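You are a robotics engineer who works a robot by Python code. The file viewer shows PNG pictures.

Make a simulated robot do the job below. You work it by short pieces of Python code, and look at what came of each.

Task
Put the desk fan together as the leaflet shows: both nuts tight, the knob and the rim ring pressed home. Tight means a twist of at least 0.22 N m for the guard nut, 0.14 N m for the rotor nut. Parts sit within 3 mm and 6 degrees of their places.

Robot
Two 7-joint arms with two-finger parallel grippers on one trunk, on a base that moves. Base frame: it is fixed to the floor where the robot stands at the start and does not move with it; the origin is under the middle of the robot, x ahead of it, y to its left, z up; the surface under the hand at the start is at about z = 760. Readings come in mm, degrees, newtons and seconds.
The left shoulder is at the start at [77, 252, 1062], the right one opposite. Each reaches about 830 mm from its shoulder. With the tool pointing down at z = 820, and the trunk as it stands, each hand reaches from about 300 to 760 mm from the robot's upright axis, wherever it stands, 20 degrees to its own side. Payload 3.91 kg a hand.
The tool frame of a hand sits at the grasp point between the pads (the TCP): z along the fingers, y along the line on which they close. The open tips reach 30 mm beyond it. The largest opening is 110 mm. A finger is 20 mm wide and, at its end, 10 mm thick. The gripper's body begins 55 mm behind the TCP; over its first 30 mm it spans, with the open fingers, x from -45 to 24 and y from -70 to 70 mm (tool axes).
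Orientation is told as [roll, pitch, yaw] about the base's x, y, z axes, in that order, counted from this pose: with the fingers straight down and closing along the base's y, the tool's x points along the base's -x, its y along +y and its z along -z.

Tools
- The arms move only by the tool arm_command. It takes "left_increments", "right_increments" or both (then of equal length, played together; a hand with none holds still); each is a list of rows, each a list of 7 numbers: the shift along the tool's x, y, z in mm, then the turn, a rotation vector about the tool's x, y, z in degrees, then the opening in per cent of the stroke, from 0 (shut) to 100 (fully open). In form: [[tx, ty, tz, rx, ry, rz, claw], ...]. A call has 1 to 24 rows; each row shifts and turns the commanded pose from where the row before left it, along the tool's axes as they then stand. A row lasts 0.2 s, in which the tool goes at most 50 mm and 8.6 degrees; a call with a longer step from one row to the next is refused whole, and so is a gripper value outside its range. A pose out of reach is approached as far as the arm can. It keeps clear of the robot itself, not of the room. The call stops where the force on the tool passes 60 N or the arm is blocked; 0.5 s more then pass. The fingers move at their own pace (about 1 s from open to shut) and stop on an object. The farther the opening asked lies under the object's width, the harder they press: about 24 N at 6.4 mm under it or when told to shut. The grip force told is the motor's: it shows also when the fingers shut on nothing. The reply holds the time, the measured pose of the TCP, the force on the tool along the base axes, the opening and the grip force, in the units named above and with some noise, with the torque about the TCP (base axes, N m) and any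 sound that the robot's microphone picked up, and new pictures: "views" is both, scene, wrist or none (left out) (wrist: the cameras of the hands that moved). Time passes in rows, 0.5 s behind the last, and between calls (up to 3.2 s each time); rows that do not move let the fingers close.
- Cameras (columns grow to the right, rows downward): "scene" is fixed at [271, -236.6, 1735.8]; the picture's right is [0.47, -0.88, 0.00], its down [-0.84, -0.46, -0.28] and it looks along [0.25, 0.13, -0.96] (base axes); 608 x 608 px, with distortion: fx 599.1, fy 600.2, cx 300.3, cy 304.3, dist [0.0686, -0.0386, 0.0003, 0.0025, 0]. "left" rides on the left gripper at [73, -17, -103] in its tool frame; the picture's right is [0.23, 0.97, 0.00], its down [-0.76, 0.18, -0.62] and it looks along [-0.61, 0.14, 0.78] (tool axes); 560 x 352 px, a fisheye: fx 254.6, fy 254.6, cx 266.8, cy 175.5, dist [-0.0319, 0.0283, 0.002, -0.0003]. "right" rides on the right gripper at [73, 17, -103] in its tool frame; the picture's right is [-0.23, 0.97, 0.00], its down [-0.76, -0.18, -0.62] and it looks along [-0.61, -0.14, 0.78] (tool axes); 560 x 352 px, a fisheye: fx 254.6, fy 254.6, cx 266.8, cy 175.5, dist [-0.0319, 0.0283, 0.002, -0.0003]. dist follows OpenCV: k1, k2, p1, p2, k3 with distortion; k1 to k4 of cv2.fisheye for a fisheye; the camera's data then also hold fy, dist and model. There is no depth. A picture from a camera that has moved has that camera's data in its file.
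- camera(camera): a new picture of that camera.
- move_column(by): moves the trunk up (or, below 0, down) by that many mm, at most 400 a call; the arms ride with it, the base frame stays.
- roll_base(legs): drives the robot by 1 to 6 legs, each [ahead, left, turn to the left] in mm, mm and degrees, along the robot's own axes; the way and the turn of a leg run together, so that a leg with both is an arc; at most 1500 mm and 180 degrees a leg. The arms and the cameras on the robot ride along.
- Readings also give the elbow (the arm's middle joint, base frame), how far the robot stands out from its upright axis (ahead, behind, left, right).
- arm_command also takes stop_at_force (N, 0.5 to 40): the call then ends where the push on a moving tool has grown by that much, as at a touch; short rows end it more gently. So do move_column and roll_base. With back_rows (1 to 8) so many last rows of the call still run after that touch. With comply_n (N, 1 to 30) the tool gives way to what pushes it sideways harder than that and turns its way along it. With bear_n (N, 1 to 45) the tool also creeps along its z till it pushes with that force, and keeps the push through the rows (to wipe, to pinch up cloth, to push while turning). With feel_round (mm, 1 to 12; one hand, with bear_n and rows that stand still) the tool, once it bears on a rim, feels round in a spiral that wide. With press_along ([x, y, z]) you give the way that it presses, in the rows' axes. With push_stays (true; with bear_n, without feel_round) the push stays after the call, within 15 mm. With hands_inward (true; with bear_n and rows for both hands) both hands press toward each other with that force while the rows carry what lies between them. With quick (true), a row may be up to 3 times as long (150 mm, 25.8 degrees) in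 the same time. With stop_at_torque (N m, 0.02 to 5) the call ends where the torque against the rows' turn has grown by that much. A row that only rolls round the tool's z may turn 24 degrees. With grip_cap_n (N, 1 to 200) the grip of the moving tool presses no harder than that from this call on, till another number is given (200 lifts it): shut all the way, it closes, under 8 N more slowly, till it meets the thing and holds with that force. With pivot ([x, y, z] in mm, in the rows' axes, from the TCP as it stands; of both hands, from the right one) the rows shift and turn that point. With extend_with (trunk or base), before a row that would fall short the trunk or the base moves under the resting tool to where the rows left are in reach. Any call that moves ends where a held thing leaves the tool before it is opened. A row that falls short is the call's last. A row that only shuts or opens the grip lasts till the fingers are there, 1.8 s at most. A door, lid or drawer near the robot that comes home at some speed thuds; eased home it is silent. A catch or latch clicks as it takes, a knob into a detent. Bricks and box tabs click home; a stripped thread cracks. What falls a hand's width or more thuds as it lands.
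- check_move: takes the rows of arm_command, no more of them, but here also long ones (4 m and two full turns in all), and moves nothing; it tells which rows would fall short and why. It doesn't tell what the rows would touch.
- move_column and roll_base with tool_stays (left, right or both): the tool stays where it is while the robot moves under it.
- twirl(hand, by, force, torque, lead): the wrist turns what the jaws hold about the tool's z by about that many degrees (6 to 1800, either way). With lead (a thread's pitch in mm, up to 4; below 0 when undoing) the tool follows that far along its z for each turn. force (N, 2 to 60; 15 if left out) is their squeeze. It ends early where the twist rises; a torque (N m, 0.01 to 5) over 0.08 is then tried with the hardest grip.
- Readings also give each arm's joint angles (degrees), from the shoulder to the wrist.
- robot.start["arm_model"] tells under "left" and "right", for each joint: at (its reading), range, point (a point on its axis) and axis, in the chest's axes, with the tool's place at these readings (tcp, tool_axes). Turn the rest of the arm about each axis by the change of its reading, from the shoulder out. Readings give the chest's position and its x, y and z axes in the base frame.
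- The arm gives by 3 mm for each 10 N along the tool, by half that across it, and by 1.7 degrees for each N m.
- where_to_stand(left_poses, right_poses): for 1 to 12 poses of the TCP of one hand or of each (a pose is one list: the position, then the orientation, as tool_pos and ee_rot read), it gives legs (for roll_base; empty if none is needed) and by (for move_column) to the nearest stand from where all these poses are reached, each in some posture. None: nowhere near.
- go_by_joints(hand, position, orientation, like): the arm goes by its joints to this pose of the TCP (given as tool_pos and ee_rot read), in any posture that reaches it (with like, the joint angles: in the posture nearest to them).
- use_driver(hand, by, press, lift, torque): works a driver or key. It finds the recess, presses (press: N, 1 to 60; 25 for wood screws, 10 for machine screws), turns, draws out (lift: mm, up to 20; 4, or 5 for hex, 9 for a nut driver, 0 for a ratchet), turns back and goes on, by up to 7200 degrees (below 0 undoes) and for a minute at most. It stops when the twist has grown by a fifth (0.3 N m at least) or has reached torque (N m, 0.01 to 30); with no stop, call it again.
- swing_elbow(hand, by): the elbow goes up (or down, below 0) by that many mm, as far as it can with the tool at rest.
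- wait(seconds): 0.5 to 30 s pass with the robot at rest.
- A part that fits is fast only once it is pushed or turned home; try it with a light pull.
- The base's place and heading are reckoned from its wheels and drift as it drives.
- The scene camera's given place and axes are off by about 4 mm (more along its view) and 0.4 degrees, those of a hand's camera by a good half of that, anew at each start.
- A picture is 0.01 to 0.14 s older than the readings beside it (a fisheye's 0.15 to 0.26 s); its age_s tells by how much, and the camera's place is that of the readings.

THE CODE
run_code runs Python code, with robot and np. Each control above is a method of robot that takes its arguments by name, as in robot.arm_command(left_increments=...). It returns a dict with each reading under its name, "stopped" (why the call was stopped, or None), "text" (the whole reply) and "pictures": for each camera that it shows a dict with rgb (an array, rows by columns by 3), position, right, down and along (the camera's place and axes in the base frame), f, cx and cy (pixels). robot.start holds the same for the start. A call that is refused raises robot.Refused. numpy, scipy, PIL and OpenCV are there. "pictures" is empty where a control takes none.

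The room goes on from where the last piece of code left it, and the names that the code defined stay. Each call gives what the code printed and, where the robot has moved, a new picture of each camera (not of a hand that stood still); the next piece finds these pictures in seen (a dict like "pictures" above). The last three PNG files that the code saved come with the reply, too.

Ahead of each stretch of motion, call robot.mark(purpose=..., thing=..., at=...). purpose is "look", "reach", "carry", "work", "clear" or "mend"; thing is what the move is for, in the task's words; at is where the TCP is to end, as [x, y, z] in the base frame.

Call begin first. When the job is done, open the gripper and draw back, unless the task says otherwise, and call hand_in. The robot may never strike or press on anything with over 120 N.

Request:
begin()

```text
The code runs in /workdir/runs/start0.
clock: 0.0
left_tool_pos: [517.0, 110.8, 1106.4]
left_ee_rot: [0.0, 0.1, 0.0]
left_force: [1.0, -0.1, 0.2]
left_ft_torque: [0.01, 0.02, 0.01]
left_gripper_width: 109.8
left_grip_force: 0.1
left_joint angles: [138.8, 22.5, -72.7, 83.4, 103.8, -114.6, 66.3]
left_elbow: [382.6, 350.7, 1161.5]
right_tool_pos: [414.2, -354.9, 1101.9]
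right_ee_rot: [0.0, -0.1, 0.0]
right_force: [0.0, -0.7, -1.1]
right_ft_torque: [0.04, -0.01, 0.01]
right_gripper_width: 110.2
right_grip_force: 0.1
right_joint angles: [18.7, 125.8, 34.1, 109.2, 128.1, -92.6, 35.2]
right_elbow: [149.7, -512.6, 1257.6]
trunk travel left (down, up): [-325.0, 189.0]
robot x, y, heading: [0.3, 3.2, 0.2]
stands out: [566.0, 311.0, 428.0, 593.0]
chest position: [59.5, 0.2, 1072.0]
chest axes: [[0.8457, 0.0, -0.5337], [0.0, 1.0, 0.0], [0.5337, 0.0, 0.8457]]
at 0 s; pictures: scene, right, left
```

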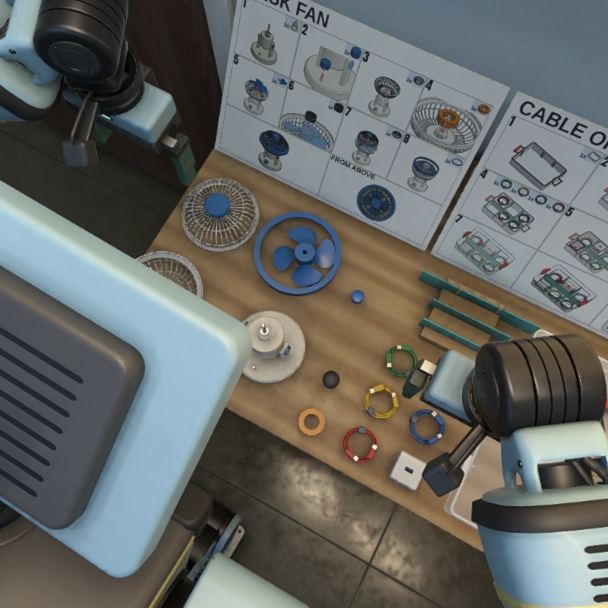

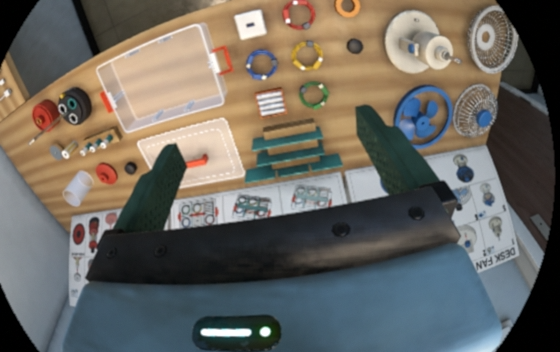

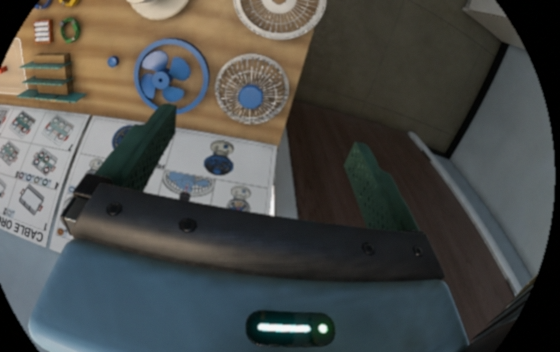

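```python
import numpy as np, cv2, os
from PIL import Image
print(robot.start.keys())
for k,v in robot.start['pictures'].items():
    print(k,{a:(b if a!='rgb' else b.shape) for a,b in v.items()})
print(robot.start['arm_model'])
def crop(p,box,s,name):
    im=Image.fromarray(p['rgb'] if isinstance(p,dict) else p).crop(box); im=im.resize((int(im.width*s),int(im.height*s)),Image.LANCZOS); im.save(name); return im
P=robot.start['pictures']
crop(P['scene'],(205,0,515,255),4,'a.png')
crop(P['scene'],(130,165,400,450),4,'b.png')
print(os.getcwd(),os.listdir('.'))
```

```text
dict_keys(['stopped', 'text', 'clock', 'left_tool_pos', 'left_ee_rot', 'left_force', 'left_ft_torque', 'left_gripper_width', 'left_grip_force', 'left_joint angles', 'left_elbow', 'right_tool_pos', 'right_ee_rot', 'right_force', 'right_ft_torque', 'right_gripper_width', 'right_grip_force', 'right_joint angles', 'right_elbow', 'trunk travel left (down, up)', 'robot x, y, heading', 'stands out', 'chest position', 'chest axes', 'pictures', 'arm_model'])
scene {'position': array([ 271. , -236.6, 1735.8]), 'right': array([ 0.4747, -0.8801,  0.    ]), 'down': array([-0.8439, -0.4552, -0.2839]), 'along': array([ 0.2499,  0.1348, -0.9588]), 'f': 599.1, 'cx': 300.3, 'cy': 304.3, 'fy': 600.2, 'dist': array([ 0.0686, -0.0386,  0.0003,  0.0025,  0.    ]), 'model': 'radial', 'age_s': 0.023, 'rgb': (608, 608, 3)}
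right {'position': array([ 342.6, -336.6, 1204.5]), 'right': array([2.269e-01, 9.739e-01, 2.000e-04]), 'down': array([ 0.7609, -0.1773,  0.6243]), 'along': array([ 0.608 , -0.1416, -0.7813]), 'f': 254.6, 'cx': 266.8, 'cy': 175.5, 'fy': 254.6, 'dist': array([-0.0319,  0.0283,  0.002 , -0.0003]), 'model': 'fisheye', 'age_s': 0.203, 'rgb': (352, 560, 3)}
left {'position': array([ 443.9,   95.4, 1209.2]), 'right': array([-0.2263,  0.974 , -0.0012]), 'down': array([0.7613, 0.1777, 0.6236]), 'along': array([ 0.6077,  0.1403, -0.7817]), 'f': 254.6, 'cx': 266.8, 'cy': 175.5, 'fy': 254.6, 'dist': array([-0.0319,  0.0283,  0.002 , -0.0003]), 'model': 'fisheye', 'age_s': 0.18, 'rgb': (352, 560, 3)}
{'left': {'at': [138.79, 22.47, -72.68, 83.41, 103.79, -114.63, 66.32], 'range': [[-66.0, 170.0], [-23.0, 147.0], [-147.0, 147.0], [2.0, 144.0], [-164.0, 164.0], [-115.0, 115.0], [-172.0, 172.0]], 'point': [[20.0, 182.0, 0.0], [20.0, 252.0, 0.0], [80.8, 290.2, 69.4], [223.1, 352.8, 245.5], [249.7, 285.4, 318.4], [267.7, 111.5, 432.7], [297.0, 111.5, 386.2]], 'axis': [[0.0, -1.0, 0.0], [-0.7523, 0.0, 0.6588], [-0.6088, -0.3823, -0.6951], [0.7931, -0.2751, -0.5434], [-0.0863, 0.8324, -0.5474], [-0.7746, -0.4016, -0.4886], [-0.5336, 0.0001, 0.8457]], 'slides': [False, False, False, False, False, False, False], 'tcp': [369.1, 111.4, 272.0], 'tool_axes': [[-0.8457, 0.0, -0.5336], [0.0001, 1.0, -0.0001], [0.5336, -0.0001, -0.8457]]}, 'right': {'at': [18.66, 125.76, 34.06, 109.22, 128.15, -92.63, 35.23], 'range': [[-66.0, 170.0], [-23.0, 147.0], [-147.0, 147.0], [2.0, 144.0], [-164.0, 164.0], [-115.0, 115.0], [-172.0, 172.0]], 'point': [[20.0, -182.0, 0.0], [20.0, -252.0, 0.0], [1.3, -333.0, 55.3], [-23.1, -512.2, 205.1], [43.4, -475.4, 274.3], [182.4, -355.0, 373.5], [211.8, -355.0, 327.0]], 'axis':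 [[0.0, -1.0, 0.0], [-0.9474, 0.0, -0.32], [-0.187, -0.8115, 0.5536], [-0.7458, 0.4841, 0.4577], [0.6654, 0.5762, 0.4747], [0.4873, -0.8169, 0.3085], [0.5344, -0.0004, -0.8452]], 'slides': [False, False, False, False, False, False, False], 'tcp': [283.9, -355.1, 212.9], 'tool_axes': [[-0.8452, 0.0002, -0.5344], [0.0003, 1.0, -0.0002], [0.5344, -0.0004, -0.8452]]}}
/workdir/runs/start0 ['now.json', '.link', '.new', 'a.png', '.mark', '.shown', 'printed.txt', 'pics', 'b.png']
at 0 s; pictures: a.png, b.png
```

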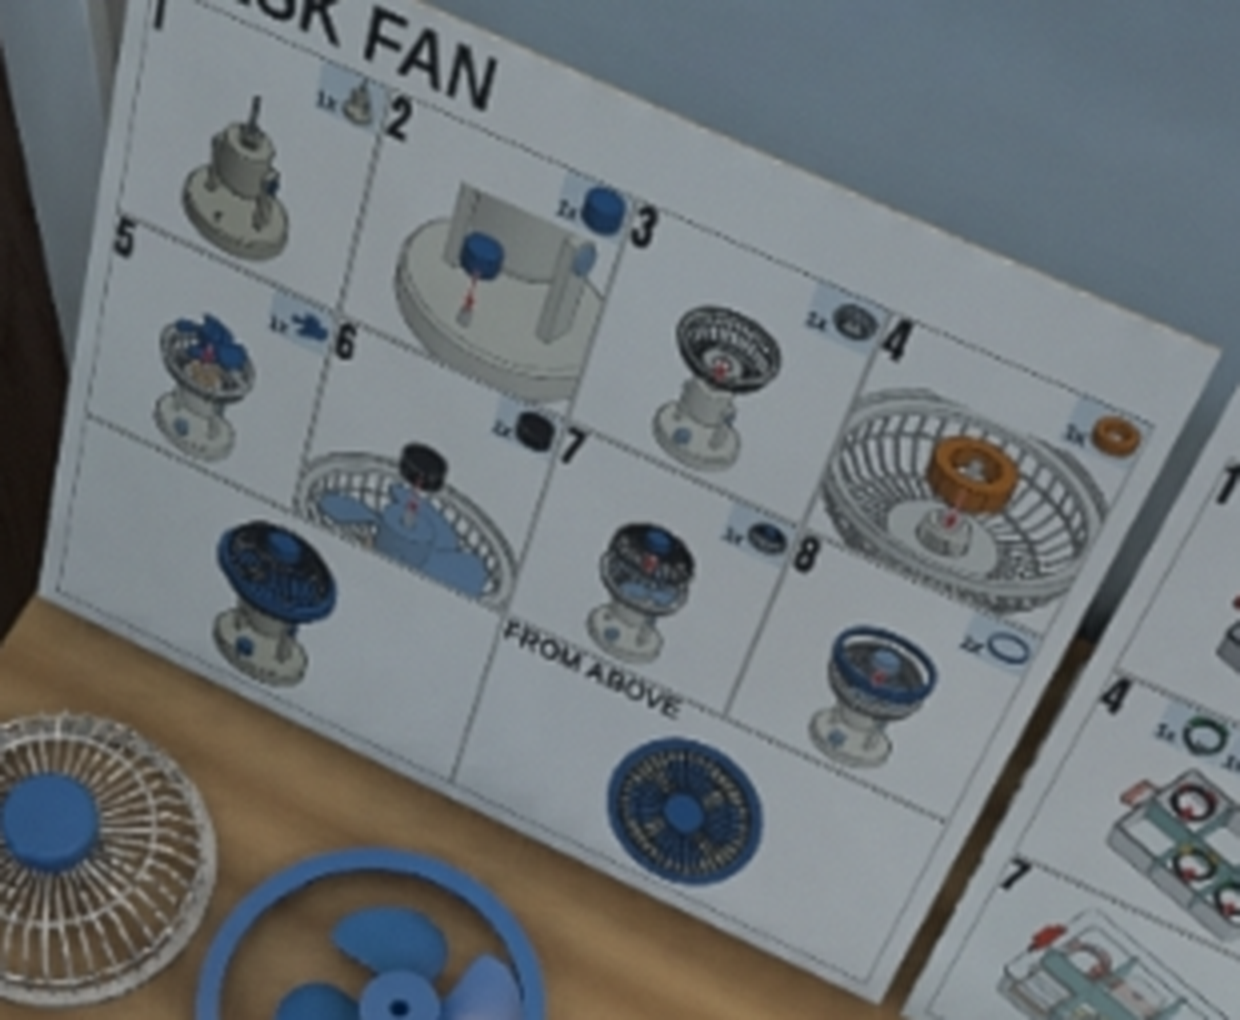

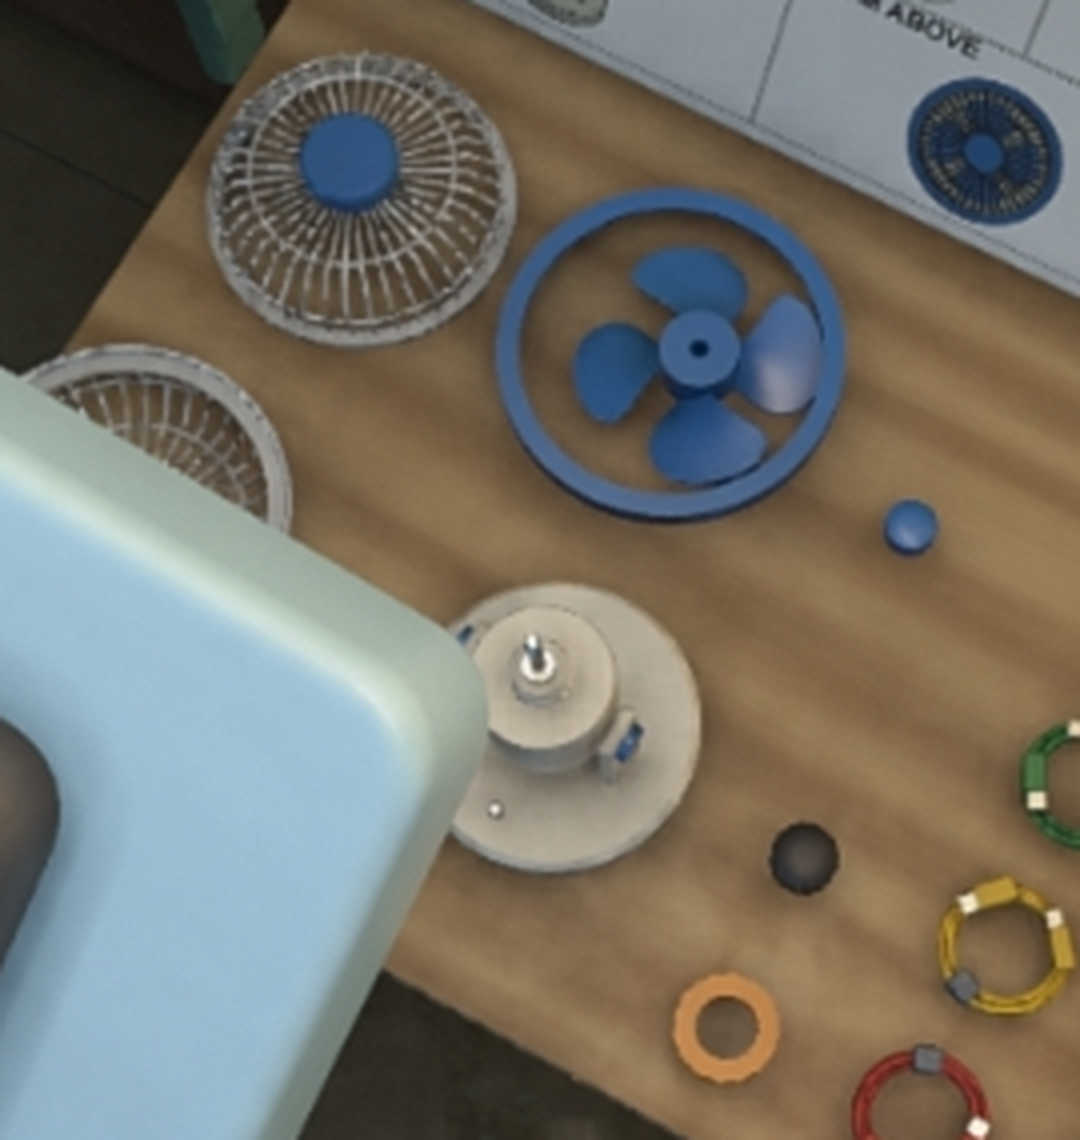

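```python
from scipy.spatial.transform import Rotation as Rot
def avg(cam,n=8):
    ims=[];
    for i in range(n):
        r=robot.camera(camera=cam); p=r['pictures'][cam]; ims.append(p['rgb'].astype(float))
    p=dict(p); p['rgb']=np.clip(np.mean(ims,0),0,255).astype(np.uint8); return p
def Kof(p): return np.array([[p['f'],0,p['cx']],[0,p.get('fy',p['f']),p['cy']],[0,0,1.]])
def Rof(p):
    M=np.array([p['right'],p['down'],p['along']],float).T
    u,s,v=np.linalg.svd(M); return u@v
def ray(p,uv):
    uv=np.array(uv,float).reshape(-1,1,2)
    if p['model']=='fisheye': n=cv2.fisheye.undistortPoints(uv,Kof(p),np.array(p['dist'],float))
    else: n=cv2.undistortPoints(uv,Kof(p),np.array(p['dist'],float))
    n=n.reshape(-1,2); d=np.c_[n,np.ones(len(n))]@Rof(p).T
    return d/np.linalg.norm(d,axis=1)[:,None]
def atz(p,uv,z):
    d=ray(p,uv); o=np.array(p['position'],float); t=(z-o[2])/d[:,2]
    r=o+d*t[:,None]; return r[0] if len(r)==1 else r
def proj(p,X):
    X=np.array(X,float).reshape(-1,3); c=(X-np.array(p['position']))@Rof(p)
    if p['model']=='fisheye':
        rr=np.hypot(c[:,0],c[:,1]); th=np.arctan2(rr,c[:,2]); k=p['dist']
        td=th*(1+k[0]*th**2+k[1]*th**4+k[2]*th**6+k[3]*th**8); s=td/np.maximum(rr,1e-9)
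        return np.c_[p['f']*c[:,0]*s+p['cx'],p['fy']*c[:,1]*s+p['cy']]
    return cv2.projectPoints(c.reshape(-1,1,3),np.zeros(3),np.zeros(3),Kof(p),np.array(p['dist'],float))[0].reshape(-1,2)
def tri(obs):
    A=np.zeros((3,3));b=np.zeros(3);L=[]
    for p,uv in obs:
        d=ray(p,uv)[0];o=np.array(p['position'],float);M=np.eye(3)-np.outer(d,d);A+=M;b+=M@o;L.append((M,o))
    X=np.linalg.solve(A,b); return X,[round(float(np.linalg.norm(M@(X-o))),1) for M,o in L]
S0=avg('scene',12);L0=avg('left',12);R0=avg('right',12)
def zoom(p,box,s,name,grid=10,pts=None,gain=1.0):
    rgb=p['rgb'] if isinstance(p,dict) else p
    x0,y0,x1,y1=box
    M=np.array([[s,0,-(x0-0.5)*s-0.5],[0,s,-(y0-0.5)*s-0.5]],float)
    im=cv2.warpAffine(np.clip(rgb*gain,0,255).astype(np.uint8),M,(int((x1-x0)*s),int((y1-y0)*s)),flags=cv2.INTER_CUBIC)
    f=lambda u,v:((u-x0+0.5)*s-0.5,(v-y0+0.5)*s-0.5)
    if grid:
        for u in range(int(np.ceil(x0/grid))*grid,x1,grid):
            a=int(round(f(u,0)[0])); cv2.line(im,(a,0),(a,8),(255,255,0),1); cv2.putText(im,str(u),(a-12,20),0,0.4,(255,255,0),1)
        for v in range(int(np.ceil(y0/grid))*grid,y1,grid):
            a=int(round(f(0,v)[1])); cv2.line(im,(0,a),(8,a),(255,255,0),1); cv2.putText(im,str(v),(10,a+4),0,0.4,(255,255,0),1)
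    if pts is not None:
        cols=[(255,0,0),(0,255,0),(255,0,255),(0,255,255),(255,255,0),(255,128,0)]
        for i,q in enumerate(pts if isinstance(pts,list) else [pts]):
            for u,v in np.array(q).reshape(-1,2):
                a,b=f(u,v)
                if abs(a)<1e4 and abs(b)<1e4: cv2.circle(im,(int(round(a)),int(round(b))),1,cols[i%6],-1)
    Image.fromarray(im).save(name); return im
zoom(S0,(210,0,510,250),4,'a.png',grid=0,gain=1.4)
zoom(R0,(320,0,530,170),6,'b.png')
zoom(L0,(90,0,340,150),5,'c.png')
```

```text
at 0 s; pictures: a.png, b.png, c.png
```

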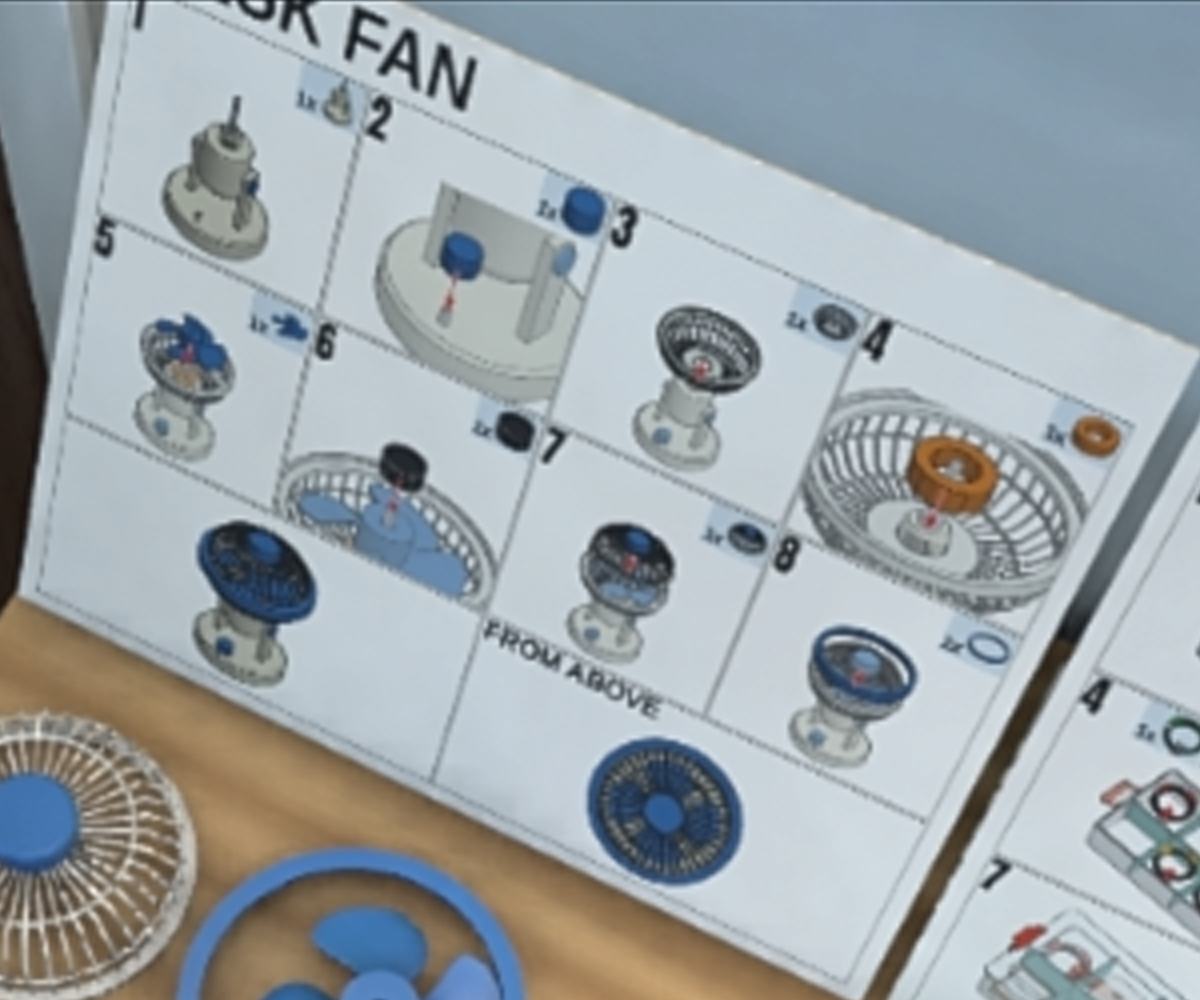

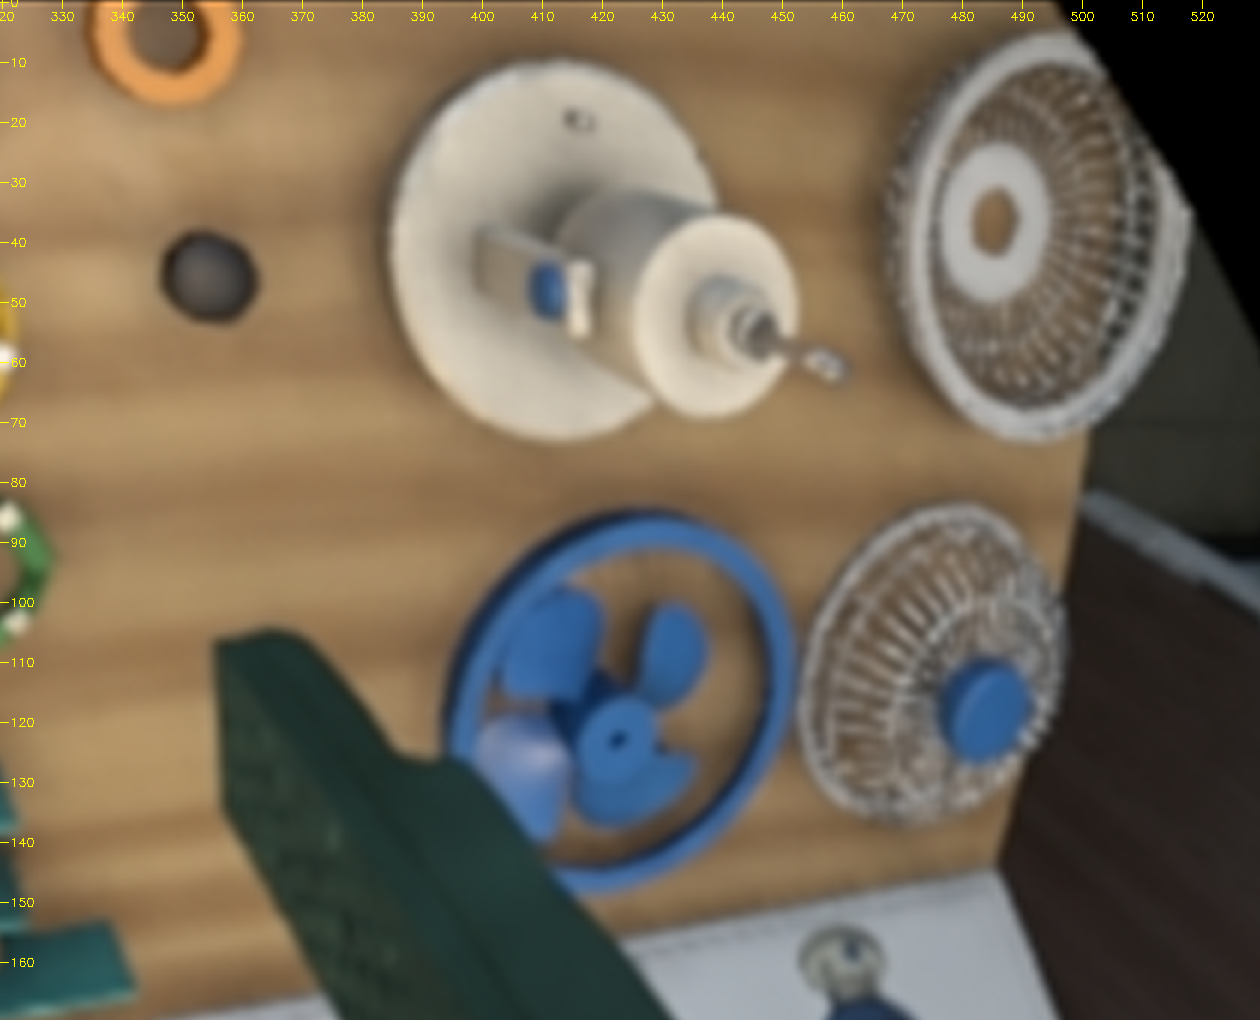

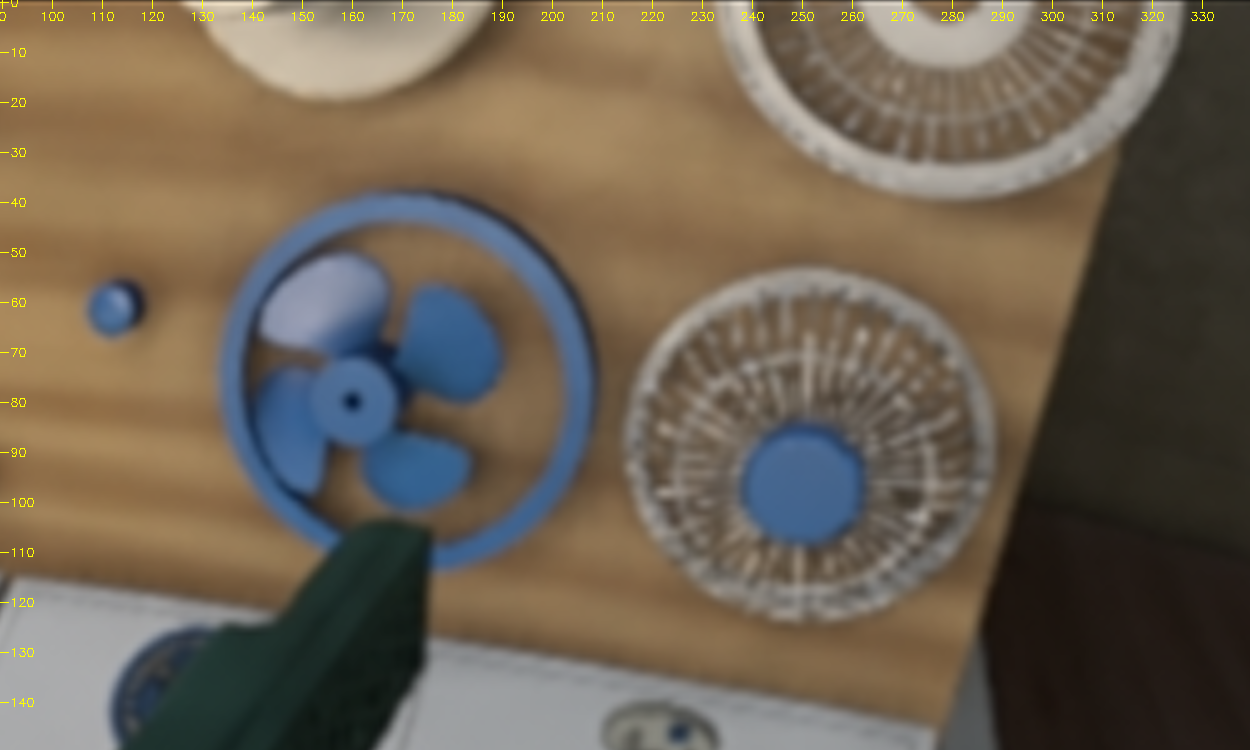

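```python
zoom(S0,(230,300,350,445),8,'a.png')
zoom(S0,(175,170,375,315),6,'b.png')
zoom(R0,(380,0,470,80),12,'c.png',grid=5)
```

```text
at 0 s; pictures: a.png, b.png, c.png
```

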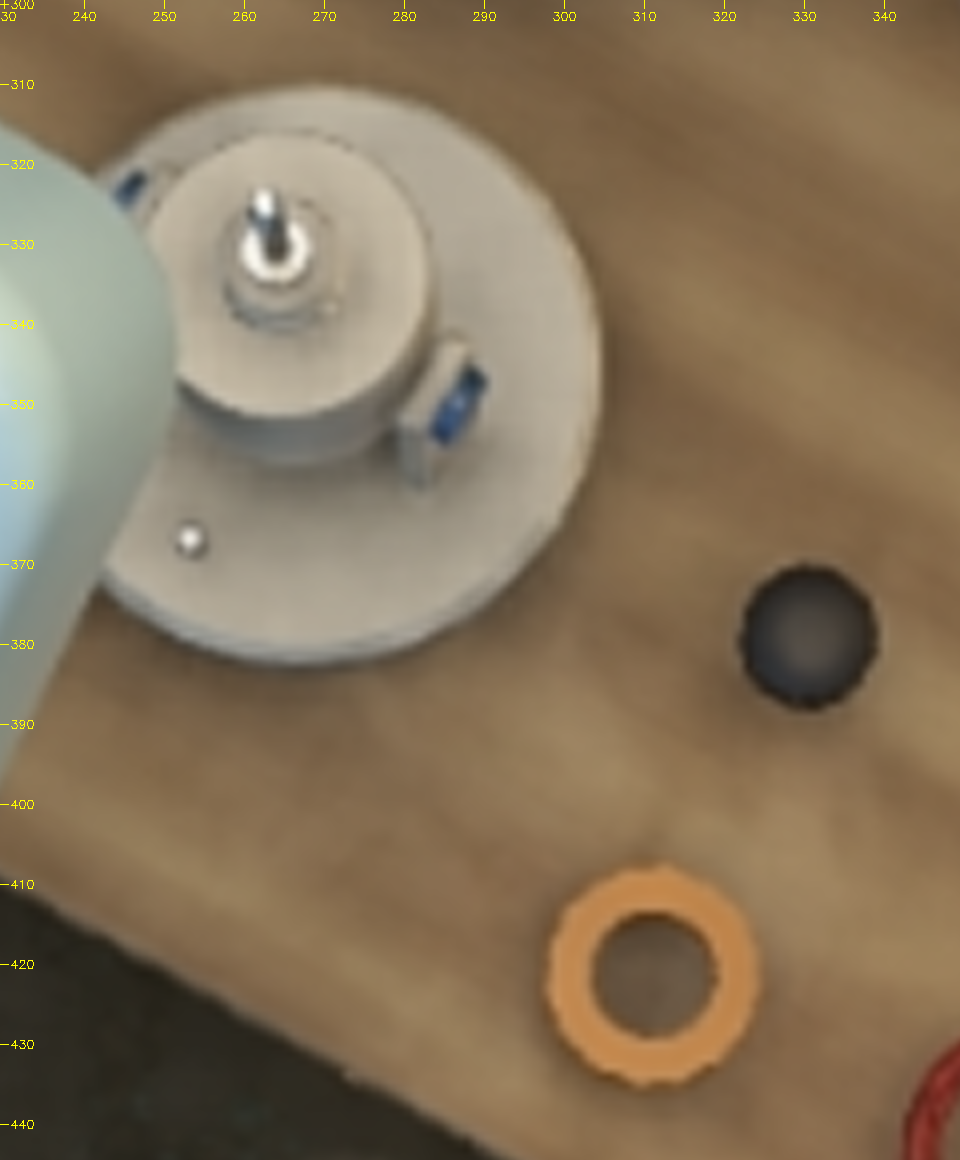

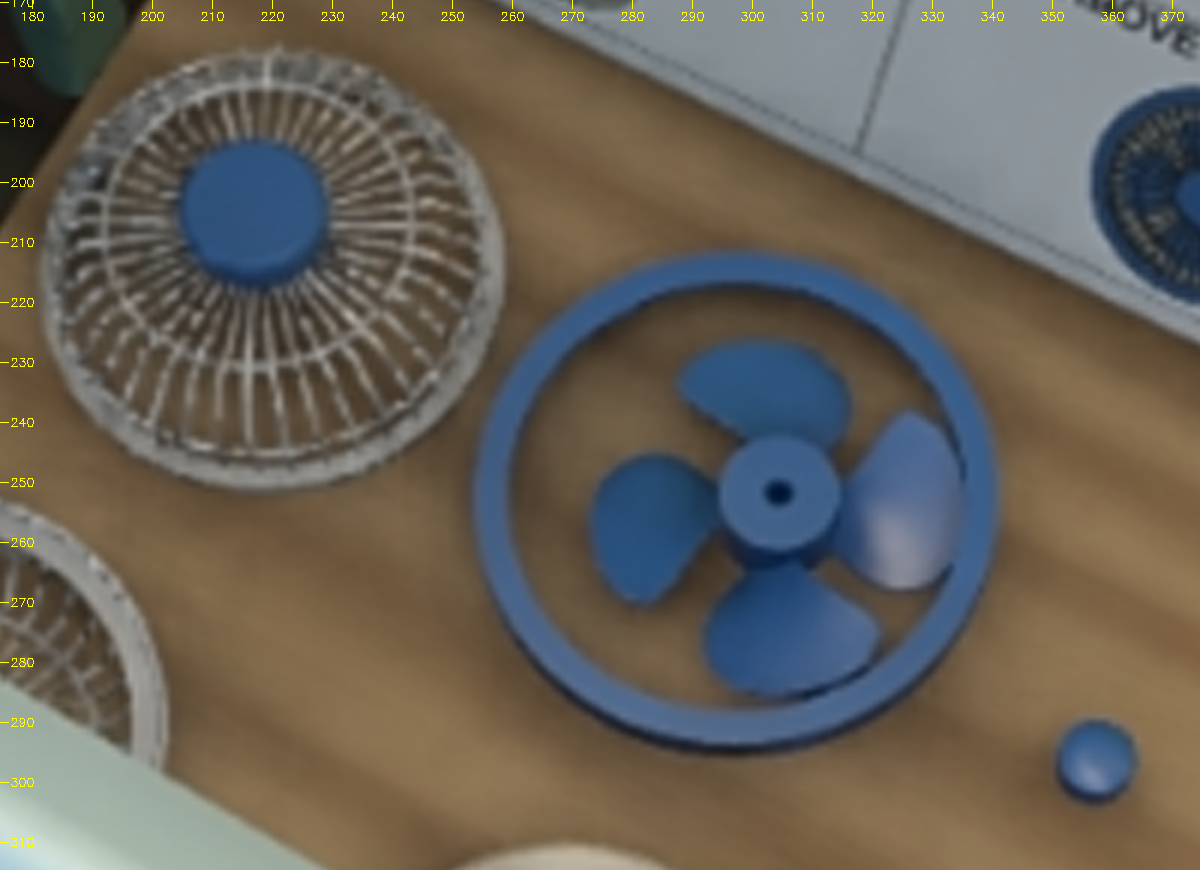

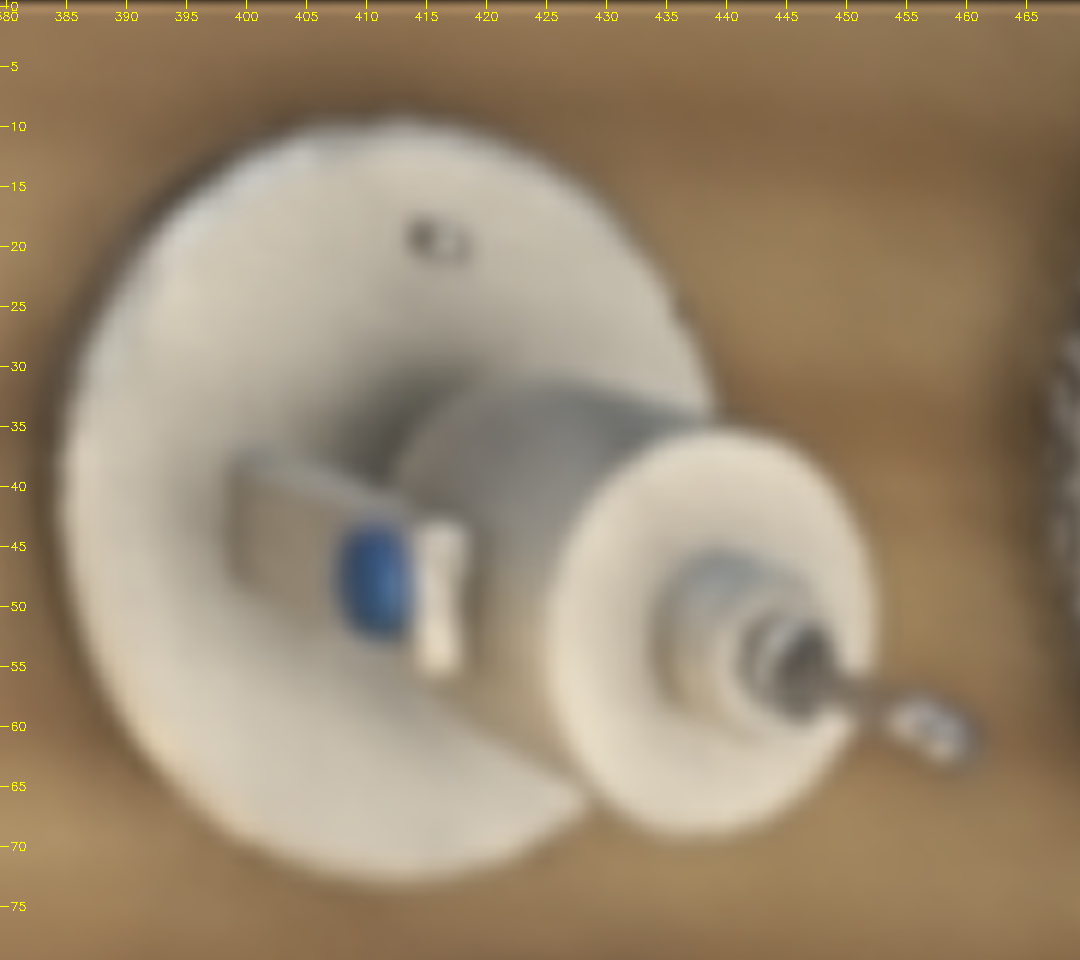

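```python
np.set_printoptions(precision=1,suppress=True)
T={
'rotor top':[(S0,(304.4,251.7)),(R0,(422.6,123)),(L0,(160,79.8))],
'cap top':[(S0,(216.8,204.2)),(R0,(485,118.5)),(L0,(250,97))],
'knob top':[(S0,(357.5,295.8)),(L0,(111.5,62))],
'pin top':[(S0,(253.2,366.7)),(R0,(417.2,19.6))],
'shaft top':[(S0,(262.4,324.6)),(R0,(459.3,61.4))],
'collar top':[(S0,(263.9,330.4)),(R0,(446.2,55.3))],
'motor top':[(S0,(265,333.7)),(R0,(438.8,52.2))],
'black nut':[(S0,(330.6,379)),(R0,(354.5,45.7))],
'orange':[(S0,(311.2,421.4)),(R0,(347.8,5.3))],
'base':[(S0,(267.5,346)),(R0,(412,41.5))],
'table corner':[(S0,(215,149)),(R0,(486,144.5)),(L0,(278,145))],
}
for k,o in T.items(): print(k,*tri(o))
def diam(p,a,b,z): return np.linalg.norm(atz(p,a,z)-atz(p,b,z)), (atz(p,a,z)+atz(p,b,z))/2
print('knob',diam(S0,(350.7,296),(364.2,296),772))
print('black',diam(S0,(321.9,379),(339.3,379),772))
print('orange',diam(S0,(297.8,421.4),(324.6,421.4),772),diam(S0,(303.3,421.4),(319.2,421.4),772))
print('ring',diam(S0,(253.5,252),(341,252),772),diam(S0,(259.5,252),(335,252),772))
print('front guard',diam(S0,(181.5,214.5),(259,214.5),762))
print('cap',diam(S0,(204.5,204.5),(229.3,204.5),805))
print('hub',diam(S0,(294.4,251.7),(314.4,251.7),790))
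print('motor',diam(S0,(265,316),(265,351.4),850))
print('base',diam(S0,(268,310.3),(266,381),775))
print('rear guard', atz(R0,(485.3,36.5),762), diam(L0,(233.5,0),(326,0),790))
```

```text
rotor top [603.5 -65.6 786.7] [0.4, 1.7, 1.5]
cap top [600.9 102.  808.3] [0.2, 1.8, 1.8]
knob top [ 580.6 -178.8  772.4] [0.3, 0.3]
pin top [391.4 -86.9 791.8] [1.1, 1.1]
shaft top [434.9 -87.7 911.1] [1.0, 1.0]
collar top [434.7 -88.1 879.2] [1.1, 1.1]
motor top [434.7 -88.7 860. ] [1.1, 1.1]
black nut [ 435.4 -203.9  772. ] [0.6, 0.6]
orange [ 361.6 -207.7  777.3] [1.5, 1.5]
base [435.4 -87.4 770.3] [1.3, 1.3]
table corner [708.6 177.4 766.9] [1.6, 3.3, 3.6]
knob (np.float64(22.66849124961072), array([ 580.6, -178.8,  772. ]))
black (np.float64(28.090607332079593), array([ 434.8, -203.8,  772. ]))
orange (np.float64(42.38788513232102), array([ 360.6, -207.8,  772. ])) (np.float64(25.148487939683424), array([ 360.6, -207.8,  772. ]))
ring (np.float64(150.57878177662081), array([602.1, -52. , 772. ])) (np.float64(129.94019312592897), array([602.1, -52. , 772. ]))
front guard (np.float64(137.0106335158055), array([603.1, 103.6, 762. ]))
cap (np.float64(42.110663842592835), array([601.7, 103. , 805. ]))
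hub (np.float64(33.78567871612718), array([602.2, -65.8, 790. ]))
motor (np.float64(55.19300978601555), array([435.7, -86.8, 850. ]))
base (np.float64(118.12616114011753), array([434.3, -86.5, 775. ]))
rear guard [428.3 112.7 762. ] (np.float64(143.1402342318662), array([427.3, 111.9, 790. ]))
at 0 s; pictures: none, as the robot has not moved
```

```python
from scipy.spatial.transform import Slerp
from scipy.interpolate import CubicSpline, PchipInterpolator
RD=np.diag([-1.,1,-1])
def rpy2R(r): return Rot.from_euler('xyz',r,degrees=True).as_matrix()@RD
def R2rpy(R): return Rot.from_matrix(R@RD).as_euler('xyz',degrees=True)
ST={'last':robot.start}
CMD={h:[np.array(robot.start[h+'_tool_pos'],float),rpy2R(robot.start[h+'_ee_rot']),100.] for h in('left','right')}
def meas(h,r=None):
    r=r or ST['last']; return np.array(r[h+'_tool_pos'],float),rpy2R(r[h+'_ee_rot'])
def sync(h):
    p,R=meas(h); CMD[h][0]=p; CMD[h][1]=R
def show(r,hs=('left','right')):
    ST['last']=r
    print('t',r['clock'],'stopped:',r['stopped'])
    for h in hs:
        print(' ',h,np.array(r[h+'_tool_pos']),np.array(r[h+'_ee_rot']),'F',np.array(r[h+'_force']),'T',list(r[h+'_ft_torque']),'w',r[h+'_gripper_width'],'g',r[h+'_grip_force'],'q',np.round(r[h+'_joint angles']))
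    known=('clock','left_','right_','trunk travel','robot x','stands out','chest')
    for l in r['text'].split('\n'):
        if not l.startswith(known): print('  >',l)
def plan(h,wps,n=None,v=38.,w=7.,ease=True):
    """wps: list of (pos, rpy or R or None, claw or None); a smooth path through them -> list of poses"""
    p0,R0_,c0=CMD[h]; Ps=[p0];Rs=[R0_];Cs=[c0]
    for p,r,c in wps:
        Ps.append(Ps[-1] if p is None else np.array(p,float))
        Rs.append(Rs[-1] if r is None else (np.array(r) if np.ndim(r)==2 else rpy2R(r)))
        Cs.append(Cs[-1] if c is None else c)
    d=[max(np.linalg.norm(Ps[i+1]-Ps[i])/v,np.degrees(Rot.from_matrix(Rs[i].T@Rs[i+1]).magnitude())/w,0.05) for i in range(len(wps))]
    s=np.r_[0,np.cumsum(d)]
    fp=PchipInterpolator(s,np.array(Ps)); fr=Slerp(s,Rot.from_matrix(np.array(Rs)))
    N=n or max(2,int(np.ceil(s[-1]*1.0+ (2 if ease else 0))))
    while True:
        if ease and N>2:
            k=min(2.0,N/2); t=np.arange(N)+0.5; wt=np.minimum(1,np.minimum(t,N-t)/k); u=np.cumsum(wt)/wt.sum()
        else: u=np.arange(1,N+1)/N
        ss=np.clip(u*s[-1],0,s[-1])
        out=[(fp(a),fr(a).as_matrix(),float(np.interp(a,s,Cs))) for a in ss]
        rows=torows(h,out)
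        if max(np.linalg.norm(r[:3]) for r in rows)<49 and max(np.linalg.norm(r[3:6]) for r in rows)<8.5: return out
        N+=1
def torows(h,poses):
    p,R,c=CMD[h]; rows=[]
    for q,Q,c in poses:
        rows.append([float(x) for x in np.r_[R.T@(q-p),np.degrees(Rot.from_matrix(R.T@Q).as_rotvec()),c]]); p,R=q,Q
    return rows
def run(plans,still=0,quiet=False,**kw):
    N=max(len(x) for x in plans.values())+still; a={}
    for h,x in plans.items():
        x=x+[x[-1]]*(N-len(x)); a[h+'_increments']=torows(h,x)
    r=robot.arm_command(**a,**kw); ST['last']=r
    for h,x in plans.items():
        CMD[h]=[np.array(x[-1][0]),x[-1][1],x[-1][2]]
        if r['stopped'] or 'bear_n' in kw or 'comply_n' in kw: sync(h)
    if not quiet: show(r,tuple(plans))
    return r
def go(h,wps,n=None,v=38.,w=7.,still=0,ease=True,**kw): return run({h:plan(h,wps,n,v,w,ease)},still=still,**kw)
def grip(h,c,**kw):
    p,R,_=CMD[h]; return run({h:[(p,R,c)]},**kw)
def chk(h,wps):
    r=robot.check_move(**{h+'_increments':torows(h,plan(h,wps))}); print(r['text'])
VIEWS={}
def look(cam,name,n=6):
    ims=[];ps=[];Rs=[];cp=[];cR=[]
    for i in range(n):
        r=robot.camera(camera=cam); p=r['pictures'][cam]; ims.append(p['rgb'].astype(float)); cp.append(p['position']); cR.append(Rof(p))
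        if cam!='scene' and cam+'_tool_pos' in r:
            a,b=meas(cam,r); ps.append(a);Rs.append(b)
    p=dict(p); p['rgb']=np.clip(np.mean(ims,0),0,255).astype(np.uint8); p['cam']=cam
    p['position']=np.mean(cp,0); M=Rot.from_matrix(np.array(cR)).mean().as_matrix(); p['right'],p['down'],p['along']=M.T
    if ps: p['tcp']=np.mean(ps,0); p['tR']=Rot.from_matrix(np.array(Rs)).mean().as_matrix()
    VIEWS[name]=p; return p
r=robot.camera(camera='right'); print(r['text']); print(r.keys())
for i in range(4):
    r=robot.camera(camera='right'); print(r['pictures']['right']['position'],r['pictures']['right']['along']*1000, r.get('right_tool_pos'))
chk('right',[((572,-179,860),(0,-18,0),45),((573,-179,795),None,None),((573,-179,860),None,None),((383,-87,860),None,None),((383,-87,810),None,None)])
```

```text
taken
dict_keys(['stopped', 'text', 'taken', 'pictures'])
[ 342.6 -336.6 1204.5] [ 608.  -141.6 -781.3] None
[ 342.6 -336.6 1204.5] [ 608.  -141.6 -781.3] None
[ 342.6 -336.6 1204.5] [ 608.  -141.6 -781.3] None
[ 342.6 -336.6 1204.5] [ 608.  -141.6 -781.3] None
Traceback (most recent call last):
  File "code5", line 75, in <module>
    chk('right',[((572,-179,860),(0,-18,0),45),((573,-179,795),None,None),((573,-179,860),None,None),((383,-87,860),None,None),((383,-87,810),None,None)])
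    ~~~^^^^^^^^^^^^^^^^^^^^^^^^^^^^^^^^^^^^^^^^^^^^^^^^^^^^^^^^^^^^^^^^^^^^^^^^^^^^^^^^^^^^^^^^^^^^^^^^^^^^^^^^^^^^^^^^^^^^^^^^^^^^^^^^^^^^^^^^^^^^^^^^^^^
  File "code5", line 60, in chk
    r=robot.check_move(**{h+'_increments':torows(h,plan(h,wps))}); print(r['text'])
Refused: the rows must be a list of 1 to 24 entries
at 0 s; pictures: none, as the robot has not moved
```

```python
def chk(h,wps):
    out=[];p,R,c=CMD[h]
    for a,b,d in wps:
        p=p if a is None else np.array(a,float); R=R if b is None else (np.array(b) if np.ndim(b)==2 else rpy2R(b)); c=c if d is None else d
        out.append((p,R,c))
    r=robot.check_move(**{h+'_increments':torows(h,out)}); print(r['text'])
chk('right',[((572,-179,860),(0,-18,0),45),((573,-179,795),None,None),((573,-179,860),None,None),((383,-87,860),None,None),((383,-87,810),None,None)])
print(robot.start['text'])
```

```text
right hand would fall short: row 4, 5 (row 4: joint 2 at its end (1 is at the shoulder); short by 36.0 mm and 0.0 degrees; another posture of the arm reaches the last pose; with extend_with the robot looks for a place from which the rows are in reach)
clock: 0.0
left_tool_pos: [517.0, 110.8, 1106.4]
left_ee_rot: [0.0, 0.1, 0.0]
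left_force: [1.0, -0.1, 0.2]
left_ft_torque: [0.01, 0.02, 0.01]
left_gripper_width: 109.8
left_grip_force: 0.1
left_joint angles: [138.8, 22.5, -72.7, 83.4, 103.8, -114.6, 66.3]
left_elbow: [382.6, 350.7, 1161.5]
right_tool_pos: [414.2, -354.9, 1101.9]
right_ee_rot: [0.0, -0.1, 0.0]
right_force: [0.0, -0.7, -1.1]
right_ft_torque: [0.04, -0.01, 0.01]
right_gripper_width: 110.2
right_grip_force: 0.1
right_joint angles: [18.7, 125.8, 34.1, 109.2, 128.1, -92.6, 35.2]
right_elbow: [149.7, -512.6, 1257.6]
trunk travel left (down, up): [-325.0, 189.0]
robot x, y, heading: [0.3, 3.2, 0.2]
stands out: [566.0, 311.0, 428.0, 593.0]
chest position: [59.5, 0.2, 1072.0]
chest axes: [[0.8457, 0.0, -0.5337], [0.0, 1.0, 0.0], [0.5337, 0.0, 0.8457]]
at 0 s; pictures: scene
```

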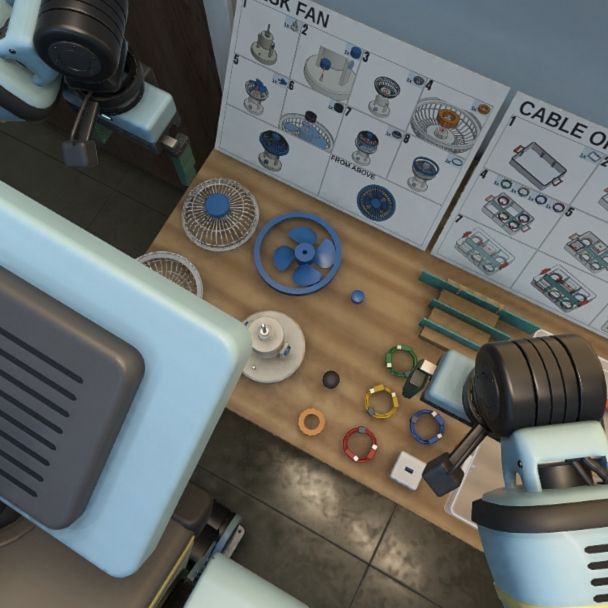

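```python
from scipy.optimize import least_squares
AM=robot.start['arm_model']
def fk(h,q,chest=None,pts=False):
    m=AM[h]; r=chest or ST['last']
    C=np.array(r['chest axes']).T; c=np.array(r['chest position'])
    R=np.eye(3);t=np.zeros(3);J=[]
    for i in range(7):
        a=np.array(m['axis'][i]);a=a/np.linalg.norm(a);p=np.array(m['point'][i])
        J.append(c+C@(R@p+t))
        Q=Rot.from_rotvec(a*np.radians(q[i]-m['at'][i])).as_matrix()
        t=R@(p-Q@p)+t; R=R@Q
    P_=c+C@(R@np.array(m['tcp'])+t); R_=C@R@np.array(m['tool_axes']).T
    return (P_,R_,np.array(J)) if pts else (P_,R_)
def ik(h,p,R,q0,chest=None,wq=0.02):
    m=AM[h]; lo,hi=np.array(m['range']).T
    if np.ndim(R)==1: R=rpy2R(R)
    def f(q):
        a,b=fk(h,q,chest); return np.r_[a-p,3*np.degrees(Rot.from_matrix(R.T@b).as_rotvec()),wq*(q-q0)]
    s=least_squares(f,np.clip(q0,lo+1,hi-1),bounds=(lo,hi)); return s.x,np.linalg.norm(s.fun[:6])
for h in('left','right'):
    a,b,J=fk(h,robot.start[h+'_joint angles'],pts=True); print(a,R2rpy(b)); print(J)
qr=np.array(robot.start['right_joint angles']); ql=np.array(robot.start['left_joint angles'])
for yaw in (0,15,30):
  for pit in (-10,-18):
    q,e=ik('right',np.array([383,-87,810.]),(0,pit,yaw),qr); print(yaw,pit,q,round(e,1),fk('right',q,pts=True)[2][3])
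for yaw,pit in((0,-10),(20,-18),(-20,-18)):
    print(yaw,pit);chk('right',[((572,-179,860),(0,pit,yaw),45),((573,-179,795),None,None),((573,-179,860),None,None),((383,-87,860),None,None),((383,-87,810),None,None)])
print(robot.where_to_stand(right_poses=[[573,-179,795,0,-18,0],[383,-87,860,0,-18,0],[383,-87,810,0,-18,0],[361,-208,793,0,0,0],[435,-88,900,0,0,0],[435,-88,980,0,0,0]])['text'])
```

```text
[ 516.9  111.8 1105. ] [-0.  0.  0.]
[[  76.4  182.2 1061.3]
 [  76.4  252.2 1061.3]
 [ 164.8  290.4 1087.6]
 [ 379.1  353.2 1160.6]
 [ 440.6  285.8 1208. ]
 [ 516.9  112.  1295.1]
 [ 516.9  111.9 1240.1]]
[ 413.5 -354.8 1101.1] [-0.1 -0.2  0. ]
[[  76.4 -181.8 1061.3]
 [  76.4 -251.8 1061.3]
 [  90.1 -332.8 1118.1]
 [ 149.3 -511.8 1258. ]
 [ 242.5 -475.  1281.2]
 [ 412.9 -354.6 1291.1]
 [ 413.1 -354.6 1236.1]]
0 -10 [-66.  147.   85.1 131.2  68.6 -86.9  99. ] 9.0 [ 368.4 -408.  1016.5]
0 -18 [-66.  147.   82.9 135.4  59.1 -88.3 103.5] 11.0 [ 368.1 -408.1 1015.3]
15 -10 [-66.  147.   85.1 131.1  68.6 -85.7  84.1] 3.3 [ 368.4 -408.  1016.4]
15 -18 [-66.  147.   82.7 135.4  58.7 -86.2  89.3] 0.7 [ 368.1 -408.1 1015.2]
30 -10 [-60.1 147.   79.3 130.9  71.1 -78.7  70.2] 0.1 [ 371.1 -408.3 1043.5]
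30 -18 [-52.1 147.   69.  135.7  61.9 -69.8  78.9] 0.0 [ 370.4 -409.5 1079.4]
0 -10
right hand would fall short: row 4, 5 (row 4: joint 2 at its end (1 is at the shoulder); short by 34.0 mm and 0.0 degrees; another posture of the arm reaches the last pose; with extend_with the robot looks for a place from which the rows are in reach)
20 -18
every row is in reach
-20 -18
right hand would fall short: row 4, 5 (row 4: joint 2 at its end (1 is at the shoulder); short by 84.0 mm and 0.0 degrees; another posture of the arm reaches the last pose; with extend_with the robot looks for a place from which the rows are in reach)
legs: []
by: 0.0
at 0 s; pictures: scene
```

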